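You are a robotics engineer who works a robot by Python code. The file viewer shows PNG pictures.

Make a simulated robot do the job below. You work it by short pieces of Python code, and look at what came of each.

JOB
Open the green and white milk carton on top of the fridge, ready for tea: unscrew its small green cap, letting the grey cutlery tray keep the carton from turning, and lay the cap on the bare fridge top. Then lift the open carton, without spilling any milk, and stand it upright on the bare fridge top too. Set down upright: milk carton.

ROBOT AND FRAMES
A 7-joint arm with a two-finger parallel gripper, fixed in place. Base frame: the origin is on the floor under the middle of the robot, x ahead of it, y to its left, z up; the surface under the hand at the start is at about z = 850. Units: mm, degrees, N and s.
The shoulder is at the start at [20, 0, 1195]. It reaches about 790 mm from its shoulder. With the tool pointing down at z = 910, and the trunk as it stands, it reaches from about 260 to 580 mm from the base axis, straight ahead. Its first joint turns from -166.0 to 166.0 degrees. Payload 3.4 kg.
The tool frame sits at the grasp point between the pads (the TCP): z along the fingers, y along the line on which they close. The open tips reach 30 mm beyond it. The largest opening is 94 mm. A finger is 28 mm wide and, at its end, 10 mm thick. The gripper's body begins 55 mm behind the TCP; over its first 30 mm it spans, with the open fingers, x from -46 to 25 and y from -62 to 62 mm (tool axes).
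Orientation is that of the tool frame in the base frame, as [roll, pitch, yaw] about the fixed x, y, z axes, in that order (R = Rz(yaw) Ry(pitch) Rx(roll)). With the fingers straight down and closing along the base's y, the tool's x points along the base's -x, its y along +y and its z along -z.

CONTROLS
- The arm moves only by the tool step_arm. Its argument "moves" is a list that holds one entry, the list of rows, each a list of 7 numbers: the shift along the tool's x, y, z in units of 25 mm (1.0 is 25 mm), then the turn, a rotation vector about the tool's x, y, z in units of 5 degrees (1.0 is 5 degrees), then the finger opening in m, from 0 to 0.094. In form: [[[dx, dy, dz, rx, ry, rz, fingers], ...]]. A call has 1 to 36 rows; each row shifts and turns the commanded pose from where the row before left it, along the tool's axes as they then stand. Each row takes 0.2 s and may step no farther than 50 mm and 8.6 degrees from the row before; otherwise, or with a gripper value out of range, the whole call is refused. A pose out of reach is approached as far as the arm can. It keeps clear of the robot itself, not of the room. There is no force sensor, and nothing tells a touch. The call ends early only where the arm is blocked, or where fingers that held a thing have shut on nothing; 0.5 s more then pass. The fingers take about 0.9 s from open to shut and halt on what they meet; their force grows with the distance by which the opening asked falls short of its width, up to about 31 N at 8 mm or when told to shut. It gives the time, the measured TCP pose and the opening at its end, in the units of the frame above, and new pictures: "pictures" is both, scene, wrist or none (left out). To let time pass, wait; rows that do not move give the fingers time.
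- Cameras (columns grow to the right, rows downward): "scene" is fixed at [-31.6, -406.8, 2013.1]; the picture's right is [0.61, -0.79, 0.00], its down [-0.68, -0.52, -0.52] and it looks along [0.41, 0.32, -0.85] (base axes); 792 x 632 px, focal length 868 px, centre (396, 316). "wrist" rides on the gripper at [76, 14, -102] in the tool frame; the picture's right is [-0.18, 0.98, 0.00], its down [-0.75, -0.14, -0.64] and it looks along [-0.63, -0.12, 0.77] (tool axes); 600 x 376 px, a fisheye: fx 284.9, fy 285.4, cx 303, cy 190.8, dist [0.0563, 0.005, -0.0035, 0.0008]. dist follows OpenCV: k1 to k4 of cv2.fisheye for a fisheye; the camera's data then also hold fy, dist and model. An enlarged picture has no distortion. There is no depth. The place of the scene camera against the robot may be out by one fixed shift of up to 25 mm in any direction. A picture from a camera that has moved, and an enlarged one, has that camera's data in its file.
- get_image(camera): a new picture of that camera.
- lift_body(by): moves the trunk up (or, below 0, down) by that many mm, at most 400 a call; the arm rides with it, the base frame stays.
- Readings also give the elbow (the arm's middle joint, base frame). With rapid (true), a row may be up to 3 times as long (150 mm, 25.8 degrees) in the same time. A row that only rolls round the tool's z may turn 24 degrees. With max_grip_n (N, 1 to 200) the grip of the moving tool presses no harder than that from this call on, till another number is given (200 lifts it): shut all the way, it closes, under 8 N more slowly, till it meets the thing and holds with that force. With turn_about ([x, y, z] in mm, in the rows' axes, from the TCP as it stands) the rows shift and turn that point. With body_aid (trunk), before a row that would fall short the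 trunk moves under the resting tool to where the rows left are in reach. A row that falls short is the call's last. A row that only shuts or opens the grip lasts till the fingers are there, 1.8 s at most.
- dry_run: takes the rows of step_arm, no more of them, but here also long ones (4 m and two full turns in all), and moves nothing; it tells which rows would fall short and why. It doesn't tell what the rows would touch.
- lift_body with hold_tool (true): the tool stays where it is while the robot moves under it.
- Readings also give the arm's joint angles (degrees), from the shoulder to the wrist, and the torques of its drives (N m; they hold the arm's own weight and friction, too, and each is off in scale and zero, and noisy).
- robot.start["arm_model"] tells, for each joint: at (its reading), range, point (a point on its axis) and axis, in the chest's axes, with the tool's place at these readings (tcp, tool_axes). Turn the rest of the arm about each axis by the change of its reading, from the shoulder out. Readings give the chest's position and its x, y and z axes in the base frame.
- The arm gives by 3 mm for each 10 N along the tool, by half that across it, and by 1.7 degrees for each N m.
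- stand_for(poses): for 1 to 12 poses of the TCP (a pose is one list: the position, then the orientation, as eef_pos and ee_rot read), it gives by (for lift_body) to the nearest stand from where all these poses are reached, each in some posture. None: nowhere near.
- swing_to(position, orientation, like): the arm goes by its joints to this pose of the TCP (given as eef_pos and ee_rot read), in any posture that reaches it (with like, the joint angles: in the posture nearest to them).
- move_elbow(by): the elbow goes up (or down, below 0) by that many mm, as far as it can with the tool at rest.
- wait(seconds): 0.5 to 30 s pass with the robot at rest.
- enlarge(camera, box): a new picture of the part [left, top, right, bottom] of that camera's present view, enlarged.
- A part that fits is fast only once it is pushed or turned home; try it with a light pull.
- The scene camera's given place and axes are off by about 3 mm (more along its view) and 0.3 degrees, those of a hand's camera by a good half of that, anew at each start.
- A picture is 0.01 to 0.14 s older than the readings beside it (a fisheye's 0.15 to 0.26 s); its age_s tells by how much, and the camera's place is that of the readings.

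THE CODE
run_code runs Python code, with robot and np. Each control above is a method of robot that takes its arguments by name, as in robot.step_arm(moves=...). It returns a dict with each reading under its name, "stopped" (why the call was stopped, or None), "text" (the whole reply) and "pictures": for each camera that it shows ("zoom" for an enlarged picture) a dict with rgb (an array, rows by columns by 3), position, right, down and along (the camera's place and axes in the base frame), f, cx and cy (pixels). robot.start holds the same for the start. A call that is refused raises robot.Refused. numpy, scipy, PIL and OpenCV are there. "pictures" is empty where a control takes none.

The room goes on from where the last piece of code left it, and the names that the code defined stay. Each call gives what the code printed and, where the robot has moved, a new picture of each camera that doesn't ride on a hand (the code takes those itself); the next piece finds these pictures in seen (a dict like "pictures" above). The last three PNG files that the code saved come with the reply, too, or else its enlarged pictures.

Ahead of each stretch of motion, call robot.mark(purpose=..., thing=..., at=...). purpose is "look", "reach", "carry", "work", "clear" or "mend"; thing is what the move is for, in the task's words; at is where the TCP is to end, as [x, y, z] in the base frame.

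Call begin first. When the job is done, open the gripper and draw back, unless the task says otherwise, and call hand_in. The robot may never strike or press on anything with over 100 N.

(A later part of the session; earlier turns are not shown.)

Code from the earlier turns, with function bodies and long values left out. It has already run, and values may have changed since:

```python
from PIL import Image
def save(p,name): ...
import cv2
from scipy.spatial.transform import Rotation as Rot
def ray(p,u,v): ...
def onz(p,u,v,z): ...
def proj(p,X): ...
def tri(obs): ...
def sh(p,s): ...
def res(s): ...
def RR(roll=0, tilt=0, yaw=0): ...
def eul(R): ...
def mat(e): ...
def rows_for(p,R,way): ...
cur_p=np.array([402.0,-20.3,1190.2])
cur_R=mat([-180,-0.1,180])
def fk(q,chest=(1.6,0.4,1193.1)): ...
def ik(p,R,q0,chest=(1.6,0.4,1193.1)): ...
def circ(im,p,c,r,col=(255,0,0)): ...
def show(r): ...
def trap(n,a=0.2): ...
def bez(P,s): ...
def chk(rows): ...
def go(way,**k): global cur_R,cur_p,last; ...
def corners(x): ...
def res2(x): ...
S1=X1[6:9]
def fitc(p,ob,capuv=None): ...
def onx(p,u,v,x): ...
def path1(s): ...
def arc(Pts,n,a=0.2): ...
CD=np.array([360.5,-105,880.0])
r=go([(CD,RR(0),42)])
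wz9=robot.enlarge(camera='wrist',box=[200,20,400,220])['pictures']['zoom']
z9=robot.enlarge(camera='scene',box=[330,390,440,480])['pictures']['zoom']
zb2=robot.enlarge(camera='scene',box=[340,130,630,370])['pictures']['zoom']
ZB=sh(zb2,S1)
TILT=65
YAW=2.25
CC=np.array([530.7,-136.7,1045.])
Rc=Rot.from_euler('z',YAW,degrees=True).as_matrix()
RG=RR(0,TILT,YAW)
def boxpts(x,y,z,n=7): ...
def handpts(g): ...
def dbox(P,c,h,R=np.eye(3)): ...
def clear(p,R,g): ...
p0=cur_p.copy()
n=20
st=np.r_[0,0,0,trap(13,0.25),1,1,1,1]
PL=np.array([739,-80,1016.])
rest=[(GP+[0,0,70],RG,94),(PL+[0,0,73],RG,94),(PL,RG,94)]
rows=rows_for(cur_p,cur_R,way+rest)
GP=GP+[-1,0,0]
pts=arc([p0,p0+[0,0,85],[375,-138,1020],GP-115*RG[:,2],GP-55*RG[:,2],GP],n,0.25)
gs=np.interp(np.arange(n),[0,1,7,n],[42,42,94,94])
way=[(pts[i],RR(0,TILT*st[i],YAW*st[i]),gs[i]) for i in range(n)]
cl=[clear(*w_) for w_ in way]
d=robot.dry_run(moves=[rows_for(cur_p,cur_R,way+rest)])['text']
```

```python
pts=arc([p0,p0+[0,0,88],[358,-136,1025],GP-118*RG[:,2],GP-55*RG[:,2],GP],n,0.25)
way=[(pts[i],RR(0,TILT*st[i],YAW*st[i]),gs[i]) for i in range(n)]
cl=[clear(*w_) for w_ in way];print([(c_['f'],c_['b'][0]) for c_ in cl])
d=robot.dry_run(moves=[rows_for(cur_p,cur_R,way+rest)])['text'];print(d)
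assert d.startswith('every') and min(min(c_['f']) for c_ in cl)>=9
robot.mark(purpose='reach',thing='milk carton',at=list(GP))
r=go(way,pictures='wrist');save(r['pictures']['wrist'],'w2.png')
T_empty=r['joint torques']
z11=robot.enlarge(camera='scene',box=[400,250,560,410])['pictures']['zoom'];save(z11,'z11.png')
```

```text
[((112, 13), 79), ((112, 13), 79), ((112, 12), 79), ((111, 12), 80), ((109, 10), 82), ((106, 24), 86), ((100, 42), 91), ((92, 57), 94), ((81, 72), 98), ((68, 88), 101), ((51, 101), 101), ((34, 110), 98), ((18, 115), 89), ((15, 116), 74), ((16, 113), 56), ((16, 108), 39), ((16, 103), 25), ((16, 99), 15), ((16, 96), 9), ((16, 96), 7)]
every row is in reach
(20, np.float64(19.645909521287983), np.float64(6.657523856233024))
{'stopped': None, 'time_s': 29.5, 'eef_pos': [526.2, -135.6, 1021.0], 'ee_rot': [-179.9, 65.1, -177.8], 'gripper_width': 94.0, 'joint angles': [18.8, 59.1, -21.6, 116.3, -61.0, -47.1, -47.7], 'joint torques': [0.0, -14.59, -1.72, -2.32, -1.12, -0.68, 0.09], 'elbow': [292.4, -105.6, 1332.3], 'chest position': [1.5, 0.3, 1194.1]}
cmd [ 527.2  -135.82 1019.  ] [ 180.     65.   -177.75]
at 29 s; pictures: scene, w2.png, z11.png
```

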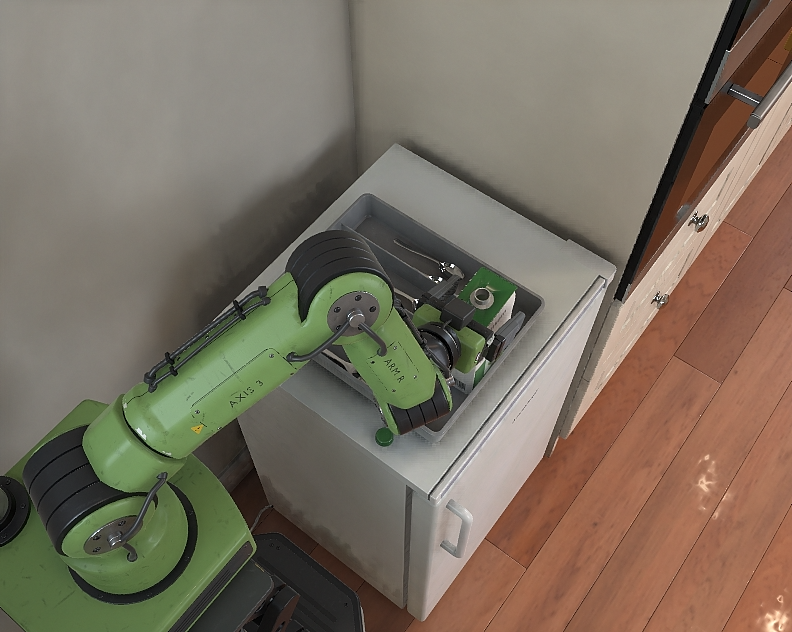

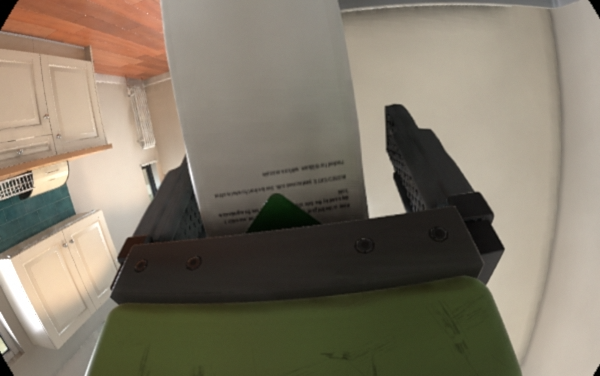

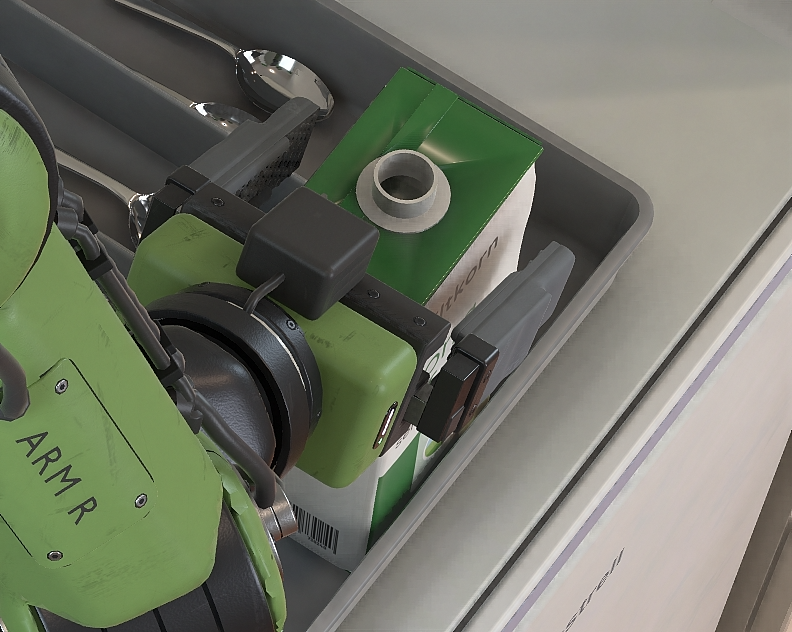

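```python
W2=r['pictures']['wrist'];pm,Rm=np.array(r['eef_pos']),mat(r['ee_rot'])
ys=[(Rm.T@(onx(W2,u,v,486.5)-pm))[1] for u,v in [(275,193),(203,230),(367,210)]];print(ys)
assert abs(ys[0])<3
robot.mark(purpose='reach',thing='milk carton',at=list(GP))
GP2=GP+RG[:,1]*float(np.clip(ys[0],-1.5,1.5))+[0.5,0,-0.5]
r=go([(GP2,RG,76),(GP2,RG,0)],max_grip_n=16,pictures='wrist');W3=r['pictures']['wrist'];save(W3,'w3.png')
z12=robot.enlarge(camera='scene',box=[400,250,560,410])['pictures']['zoom'];save(z12,'z12.png')
```

```text
[np.float64(-6.004807577703767), np.float64(-32.425888706667976), np.float64(20.95628211322409)]
Traceback (most recent call last):
  File "code24", line 4, in <module>
    assert abs(ys[0])<3
           ^^^^^^^^^^^^
AssertionError
at 29 s; pictures: none, as the robot has not moved
```

```python
wa=robot.enlarge(camera='wrist',box=[120,20,480,280])['pictures']['zoom']
za=robot.enlarge(camera='scene',box=[410,250,540,370])['pictures']['zoom']
print(wa['position'],W2['position'],Rm.T@(wa['position']-pm))
im=wa['rgb'].copy();im4=za['rgb'].copy()
for dy in (-47,-57,47,57):
  for dx in (-14,14):
    u,v=proj(wa,pm+Rm@[dx,dy,30]);cv2.circle(im,(int(u),int(v)),2,(255,255,0),-1)
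    u,v=proj(sh(za,S1),pm+Rm@[dx,dy,30]);cv2.circle(im4,(int(u),int(v)),2,(255,255,0),-1)
for dz in range(0,120,5):
  for dy in (-28.5,0,28.5):
    u,v=proj(wa,CC+Rc@[-43.7,dy,-dz]);cv2.circle(im,(int(u),int(v)),1,(255,0,0),-1)
for dx in (-43.7,43.7):
  for dy in (-28.5,28.5):
    u,v=proj(sh(za,S1),CC+Rc@[dx,dy,0]);cv2.circle(im4,(int(u),int(v)),2,(255,0,0),-1)
Image.fromarray(im).save('wa.png');Image.fromarray(im4).save('za.png')
```

```text
[ 403.8 -127.5  995.5] [ 403.8 -127.5  995.5] [ 74.5   12.62 -99.94]
at 29 s; pictures: wa.png, za.png
```

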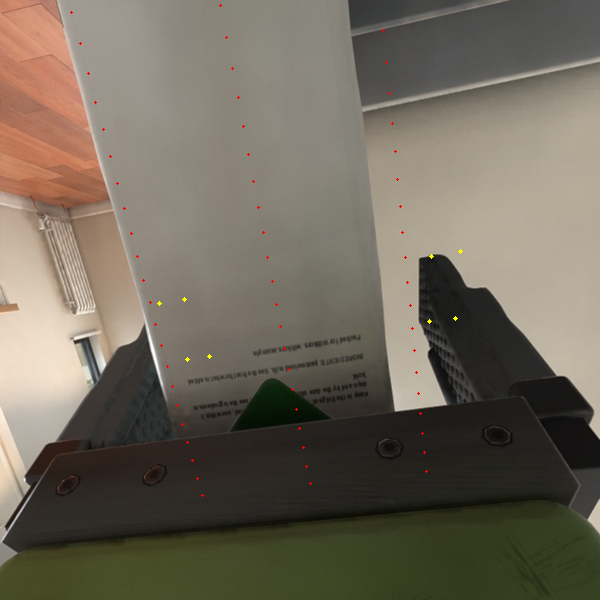

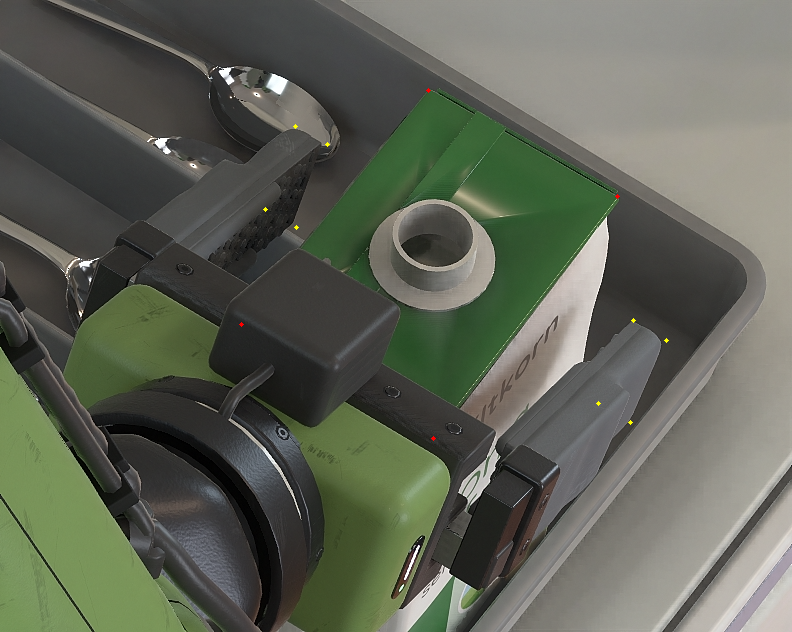

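```python
GP2=GP+RG[:,1]*-3.0+[0.5,0,-0.5]
robot.mark(purpose='reach',thing='milk carton',at=list(GP2))
r=go([(GP2,RG,76),(GP2,RG,0)],max_grip_n=16,pictures='wrist');W3=r['pictures']['wrist'];save(W3,'w3.png')
z12=robot.enlarge(camera='scene',box=[400,250,560,410])['pictures']['zoom'];save(z12,'z12.png')
```

```text
(2, np.float64(3.1012544957286736), np.float64(0.0))
{'stopped': None, 'time_s': 31.4, 'eef_pos': [528.4, -139.6, 1020.9], 'ee_rot': [179.4, 65.1, -178.6], 'gripper_width': 64.2, 'joint angles': [19.4, 59.4, -21.6, 115.5, -61.2, -46.5, -47.4], 'joint torques': [0.72, -14.41, -1.39, -2.23, -1.01, -0.7, 0.05], 'elbow': [294.5, -108.1, 1329.7], 'chest position': [1.3, 0.6, 1194.1]}
cmd [ 527.82 -138.82 1018.5 ] [ 180.     65.   -177.75]
at 31 s; pictures: scene, w3.png, z12.png
```

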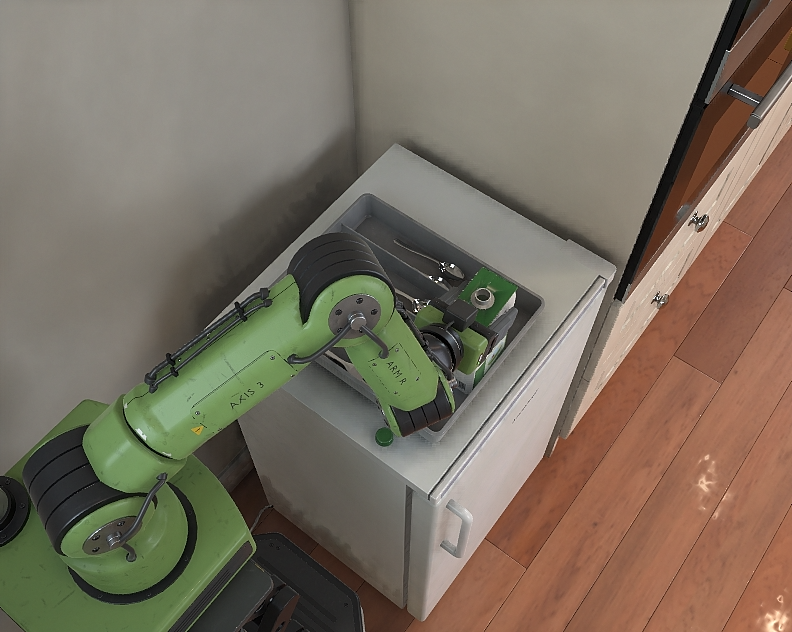

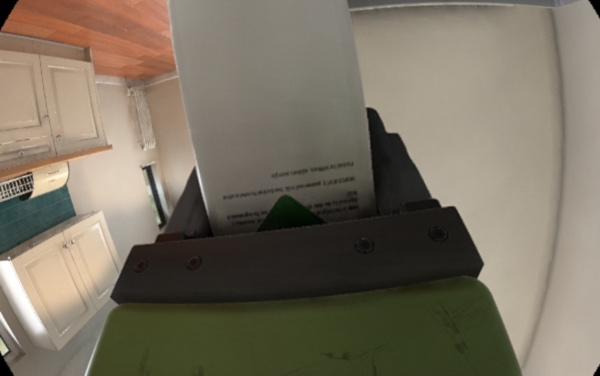

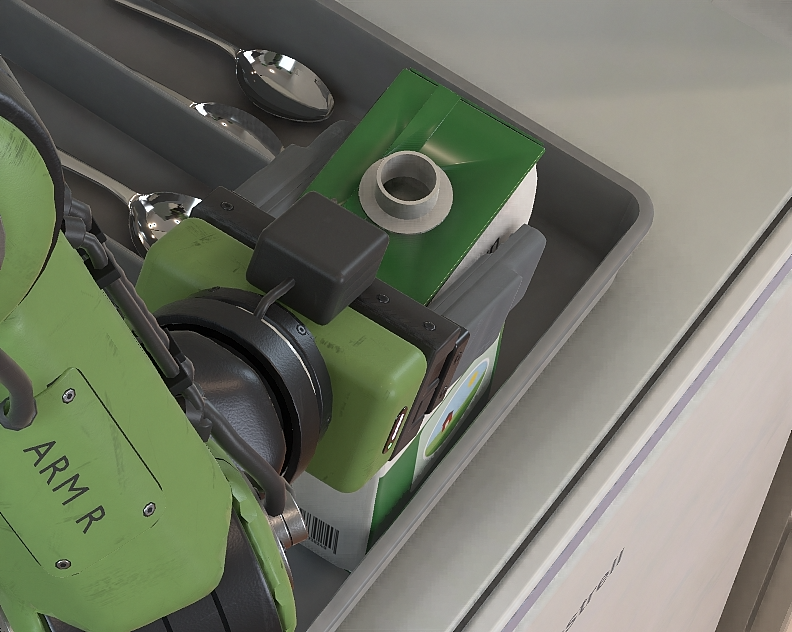

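```python
p0=cur_p.copy()
robot.mark(purpose='carry',thing='milk carton',at=[739,-80,1016])
r=go([(p0+np.array([0,0.8,25])*s,RG,0) for s in trap(6,0.35)],pictures='wrist');W4=r['pictures']['wrist'];save(W4,'w4.png')
z13=robot.enlarge(camera='scene',box=[400,250,560,410])['pictures']['zoom'];save(z13,'z13.png')
def slip(A,B):
    a=cv2.cvtColor(A['rgb'],cv2.COLOR_RGB2GRAY);b=cv2.cvtColor(B['rgb'],cv2.COLOR_RGB2GRAY)
    m=cv2.matchTemplate(b,a[155:210,225:360],cv2.TM_CCOEFF_NORMED);_,mx,_,l=cv2.minMaxLoc(m);return l[0]-225,l[1]-155,mx
print(slip(W3,W4))
```

```text
(6, np.float64(6.405716234419718), np.float64(0.0))
{'stopped': None, 'time_s': 33.0, 'eef_pos': [528.7, -139.3, 1044.4], 'ee_rot': [179.7, 64.8, -177.9], 'gripper_width': 64.2, 'joint angles': [18.4, 54.6, -22.6, 117.6, -59.1, -44.1, -45.0], 'joint torques': [0.05, -18.68, -0.81, -4.21, -2.39, -1.85, 0.06], 'elbow': [281.0, -97.7, 1354.8], 'chest position': [2.9, -0.5, 1192.7]}
cmd [ 527.82 -138.02 1043.5 ] [ 180.     65.   -177.75]
(0, 0, 0.9938679933547974)
at 33 s; pictures: scene, w4.png, z13.png
```

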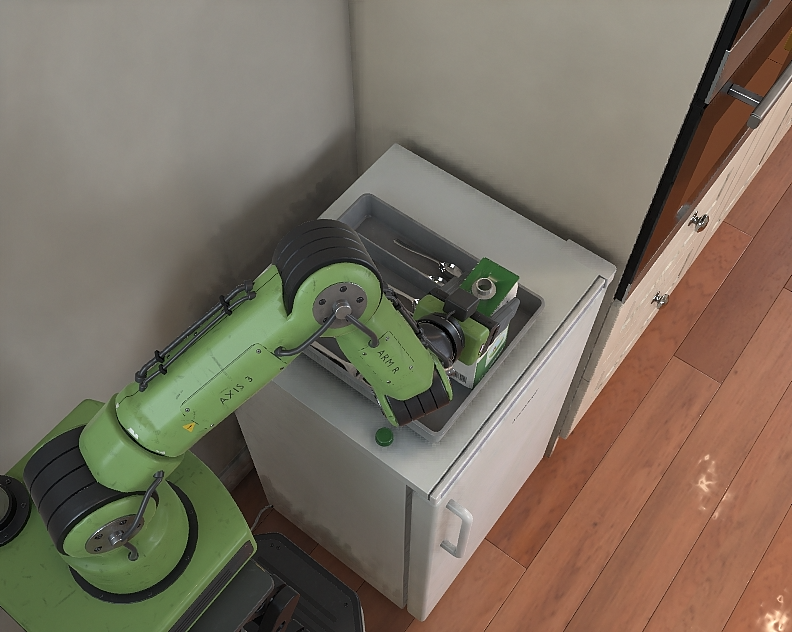

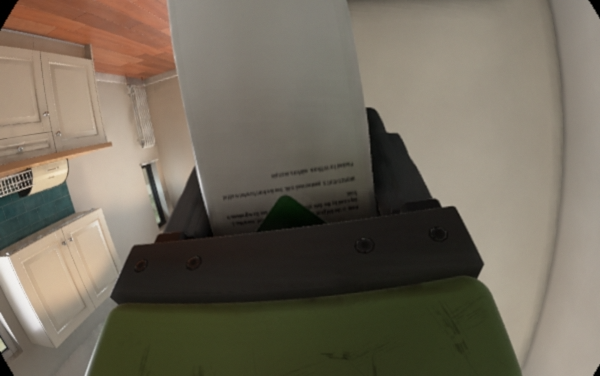

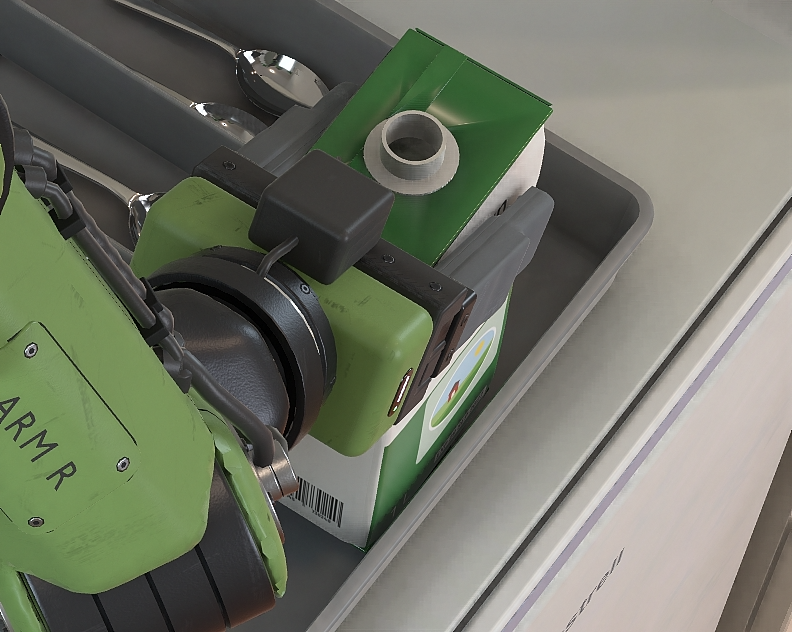

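```python
p0=cur_p.copy();H=1093.
PA=np.array([741,-75,1026.]);u=PA-p0;u[2]=0;u/=np.linalg.norm(u)
a=np.r_[p0[:2],H];b=np.r_[PA[:2],H]
segs=[[p0,a-[0,0,24]],[a-[0,0,24],a,a+45*u],[a+45*u,b-50*u],[b-50*u,b,b-[0,0,35]],[b-[0,0,35],PA]]
pp=np.array([bez(sg,s) for sg in segs for s in np.linspace(0,1,60)]);L=np.r_[0,np.cumsum(np.linalg.norm(np.diff(pp,axis=0),axis=1))]
way=[(np.array([np.interp(s*L[-1],L,pp[:,k]) for k in range(3)]),RG,0) for s in trap(32,0.33)]
print([(round(w_[0][0]),round(w_[0][2])) for w_ in way])
d=robot.dry_run(moves=[rows_for(cur_p,cur_R,way+[(PA-[0,0,14],RG,0)])])['text'];print(d)
assert d.startswith('every')
robot.mark(purpose='carry',thing='milk carton',at=[741,-75,1016])
r=go(way,pictures='wrist');W5=r['pictures']['wrist'];save(W5,'w5.png');print(slip(W3,W5))
z14=robot.enlarge(camera='scene',box=[450,130,630,310])['pictures']['zoom'];save(z14,'z14.png')
```

```text
[(528, 1044), (528, 1046), (528, 1050), (528, 1054), (528, 1061), (528, 1068), (529, 1077), (535, 1085), (545, 1090), (558, 1092), (572, 1093), (585, 1093), (599, 1093), (613, 1093), (627, 1093), (641, 1093), (655, 1093), (669, 1093), (683, 1093), (697, 1093), (711, 1092), (724, 1087), (734, 1080), (739, 1070), (741, 1060), (741, 1051), (741, 1043), (741, 1037), (741, 1032), (741, 1029), (741, 1027), (741, 1026)]
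every row is in reach
(32, np.float64(14.504205549031779), np.float64(0.0))
{'stopped': None, 'time_s': 40.2, 'eef_pos': [740.9, -76.3, 1027.2], 'ee_rot': [179.7, 64.8, -177.9], 'gripper_width': 64.2, 'joint angles': [4.2, 74.4, -16.8, 55.1, -17.3, -16.2, 5.6], 'joint torques': [0.1, -24.37, -1.38, -8.69, 0.5, -2.59, 0.11], 'elbow': [336.1, -29.7, 1250.1], 'chest position': [3.1, 0.6, 1194.0]}
cmd [ 741.  -75. 1026.] [ 180.     65.   -177.75]
(0, 0, 0.9898017048835754)
at 40 s; pictures: scene, w5.png, z14.png
```

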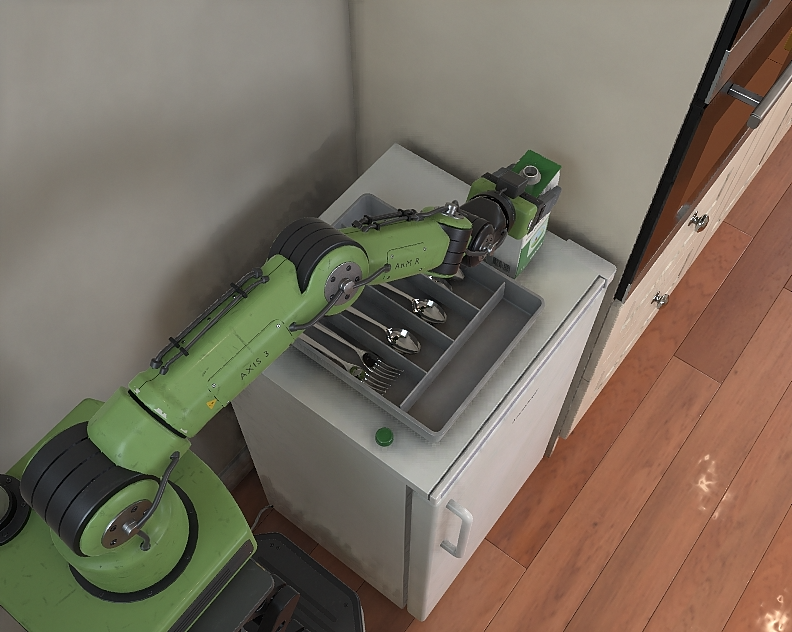

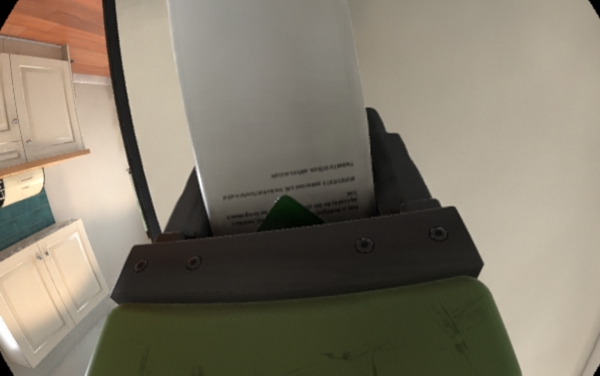

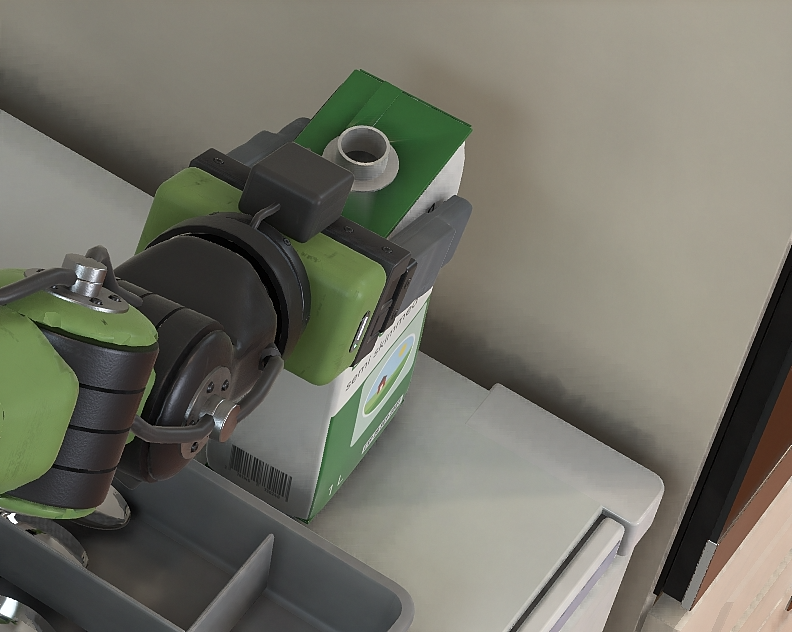

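```python
p0=cur_p.copy();PD=np.array([741,-75,1015.5])
robot.mark(purpose='carry',thing='milk carton',at=list(PD))
r=go([(p0+(PD-p0)*s,RG,0) for s in (0.18,0.48,0.74,0.91,1)],pictures='wrist');W6=r['pictures']['wrist'];print(slip(W3,W6))
z15=robot.enlarge(camera='scene',box=[450,130,630,310])['pictures']['zoom'];save(z15,'z15.png')
```

```text
(5, np.float64(3.149999999999863), np.float64(0.0))
{'stopped': None, 'time_s': 41.5, 'eef_pos': [740.4, -76.0, 1016.8], 'ee_rot': [179.7, 64.8, -177.9], 'gripper_width': 64.2, 'joint angles': [4.4, 75.7, -16.6, 54.4, -17.0, -17.0, 5.5], 'joint torques': [0.1, -24.32, -1.49, -8.28, 0.46, -2.71, 0.06], 'elbow': [338.5, -31.8, 1240.3], 'chest position': [3.1, 0.6, 1194.0]}
cmd [ 741.   -75.  1015.5] [ 180.     65.   -177.75]
(0, 0, 0.9898147583007812)
at 42 s; pictures: scene, z15.png
```

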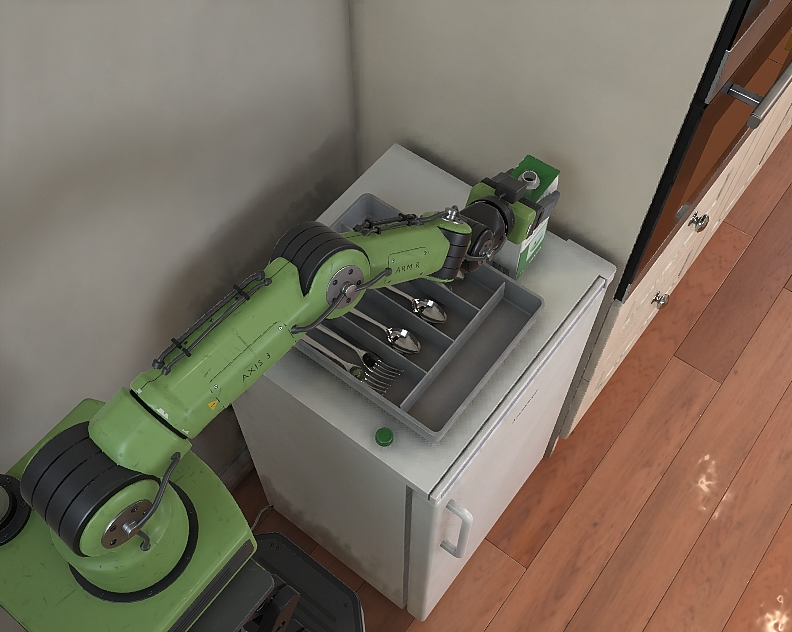

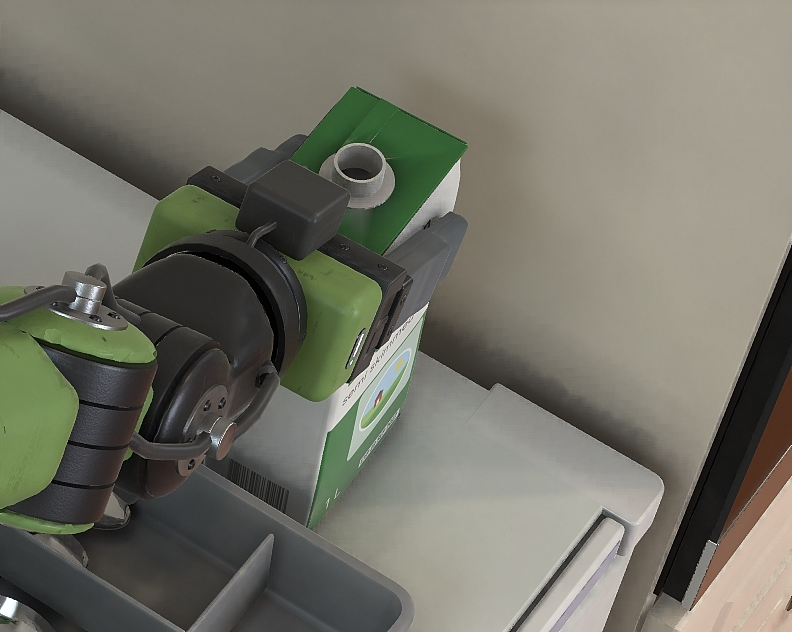

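```python
def ony(p,u,v,y):
    o,d=ray(p,u,v); return o+d*(y-o[1])/d[1]
print(onx(sh(z14,S1),309,522,700.5),ony(sh(z14,S1),309,522,-105.5))
robot.mark(purpose='carry',thing='milk carton',at=[741,-75,1011])
p0=cur_p.copy()
r=go([(p0-[0,0,d],RG,0) for d in (1.5,3.2,4.5)],pictures='wrist');print(slip(W3,r['pictures']['wrist']))
z15=robot.enlarge(camera='scene',box=[450,130,630,310])['pictures']['zoom'];save(z15,'z15.png')
```

```text
[ 700.5  -103.19  863.82] [ 695.25 -105.5   872.11]
(3, np.float64(1.7000000000000453), np.float64(0.0))
{'stopped': None, 'time_s': 42.4, 'eef_pos': [741.0, -75.7, 1016.0], 'ee_rot': [179.7, 65.3, -178.0], 'gripper_width': 64.2, 'joint angles': [4.5, 76.1, -16.5, 54.0, -17.0, -17.2, 5.5], 'joint torques': [1.06, -17.88, -1.36, -5.41, 0.56, -0.92, 0.03], 'elbow': [338.3, -35.6, 1242.2], 'chest position': [1.3, 0.3, 1193.0]}
cmd [ 741.  -75. 1011.] [ 180.     65.   -177.75]
(0, 0, 0.990562379360199)
at 42 s; pictures: scene, z15.png
```

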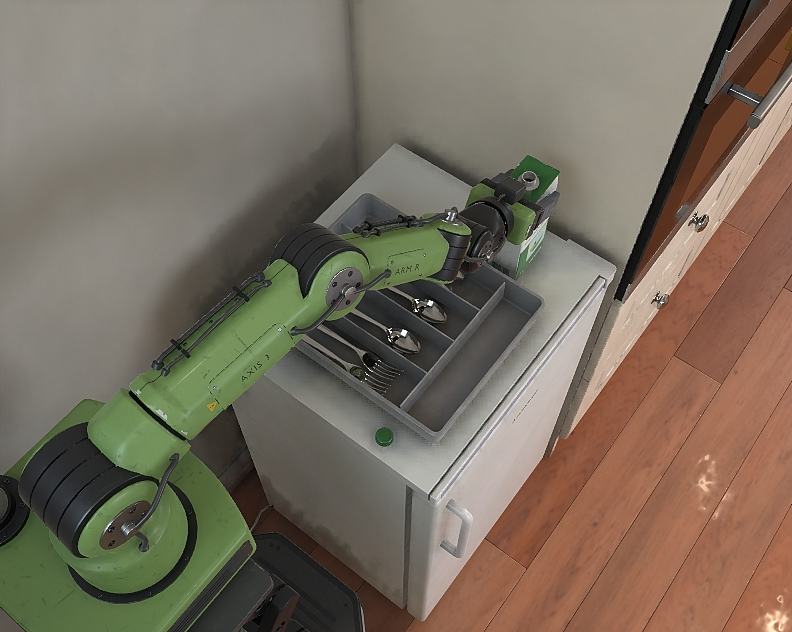

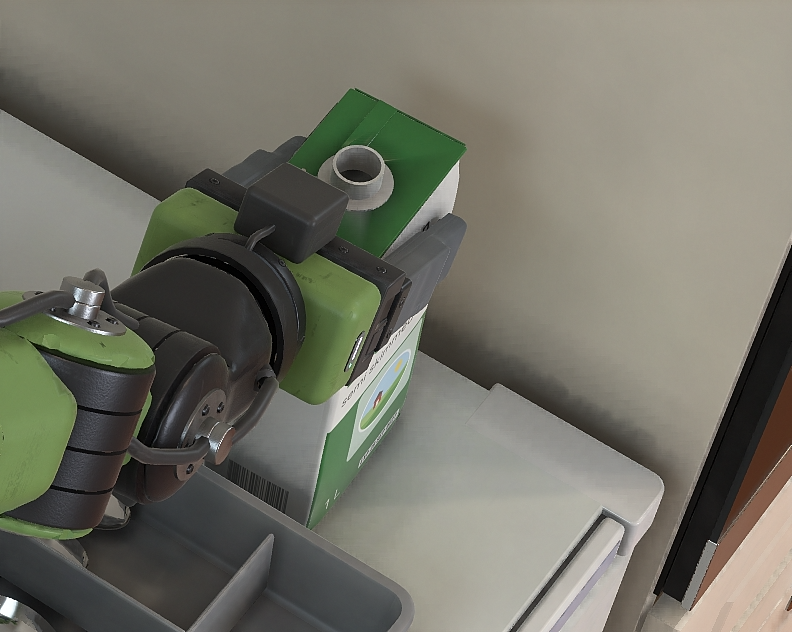

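```python
p0=cur_p.copy();PE=p0-150*RG[:,2]+[0,0,15]
ret=[(p0+(PE-p0)*s,RG,94) for s in trap(10,0.35)]
d=robot.dry_run(moves=[rows_for(cur_p,cur_R,ret)])['text'];print(d)
assert d.startswith('every')
robot.mark(purpose='clear',thing='milk carton',at=list(PE))
r=go([(p0,RG,94)]+ret,pictures='wrist');save(r['pictures']['wrist'],'w7.png')
z16=robot.enlarge(camera='scene',box=[450,130,630,310])['pictures']['zoom'];save(z16,'z16.png')
z17=robot.enlarge(camera='scene',box=[290,230,600,510])['pictures']['zoom'];save(z17,'z17.png')
```

```text
every row is in reach
(11, np.float64(23.88053449063744), np.float64(0.0))
{'stopped': None, 'time_s': 46.2, 'eef_pos': [604.7, -81.3, 1091.5], 'ee_rot': [179.9, 65.0, -177.9], 'gripper_width': 94.0, 'joint angles': [1.4, 49.2, -23.8, 104.8, -31.7, -37.1, -11.4], 'joint torques': [0.33, -14.74, -1.52, -4.22, -0.24, -0.94, 0.15], 'elbow': [283.6, -20.1, 1379.7], 'chest position': [1.2, 0.1, 1192.8]}
cmd [ 605.16  -80.34 1089.39] [ 180.     65.   -177.75]
at 46 s; pictures: scene, w7.png, z16.png, z17.png
```

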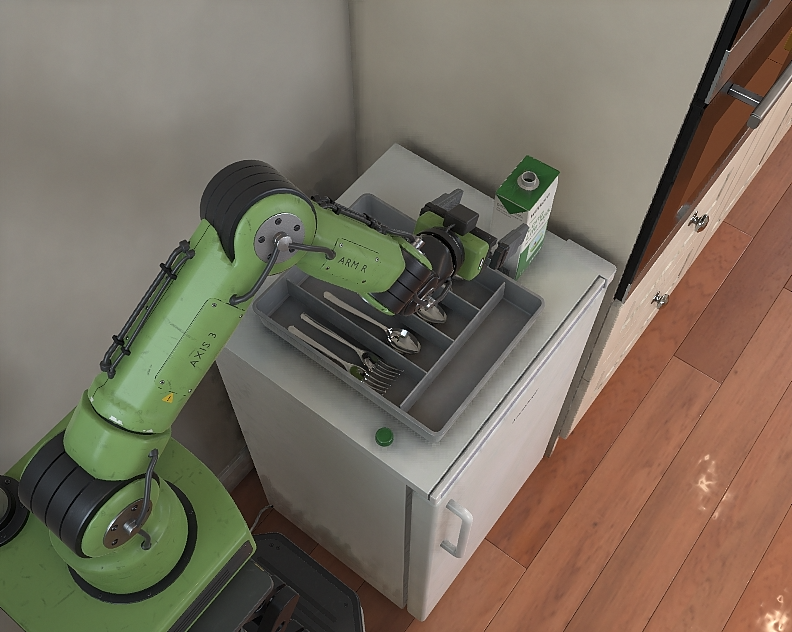

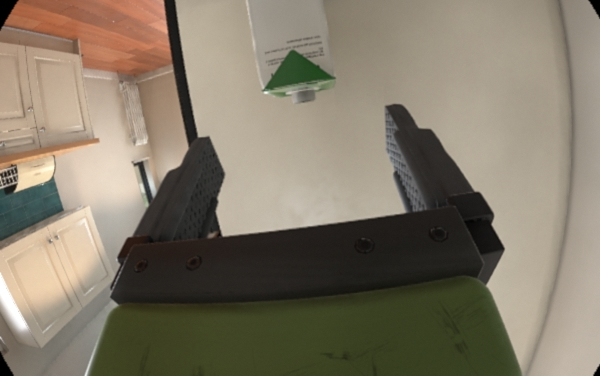

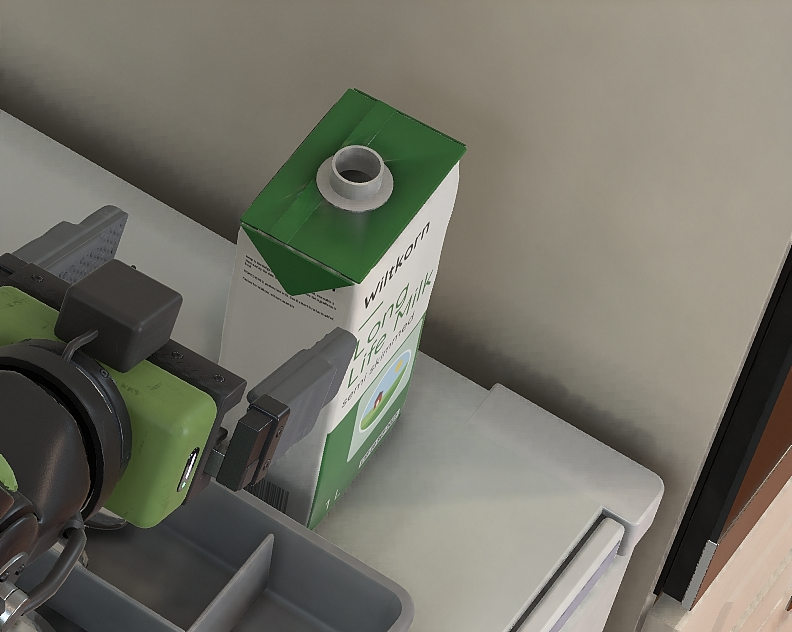

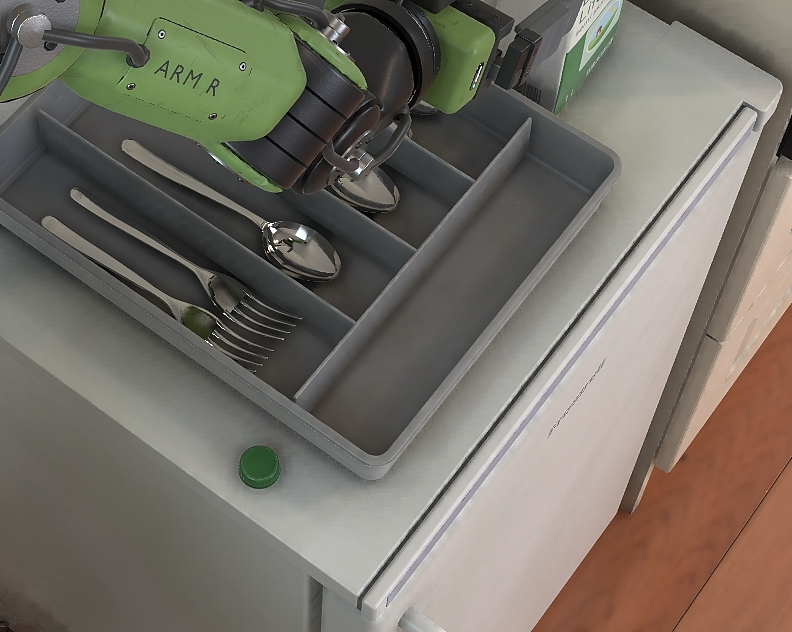

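Request:
hand_in()

```text
Handed in.
```

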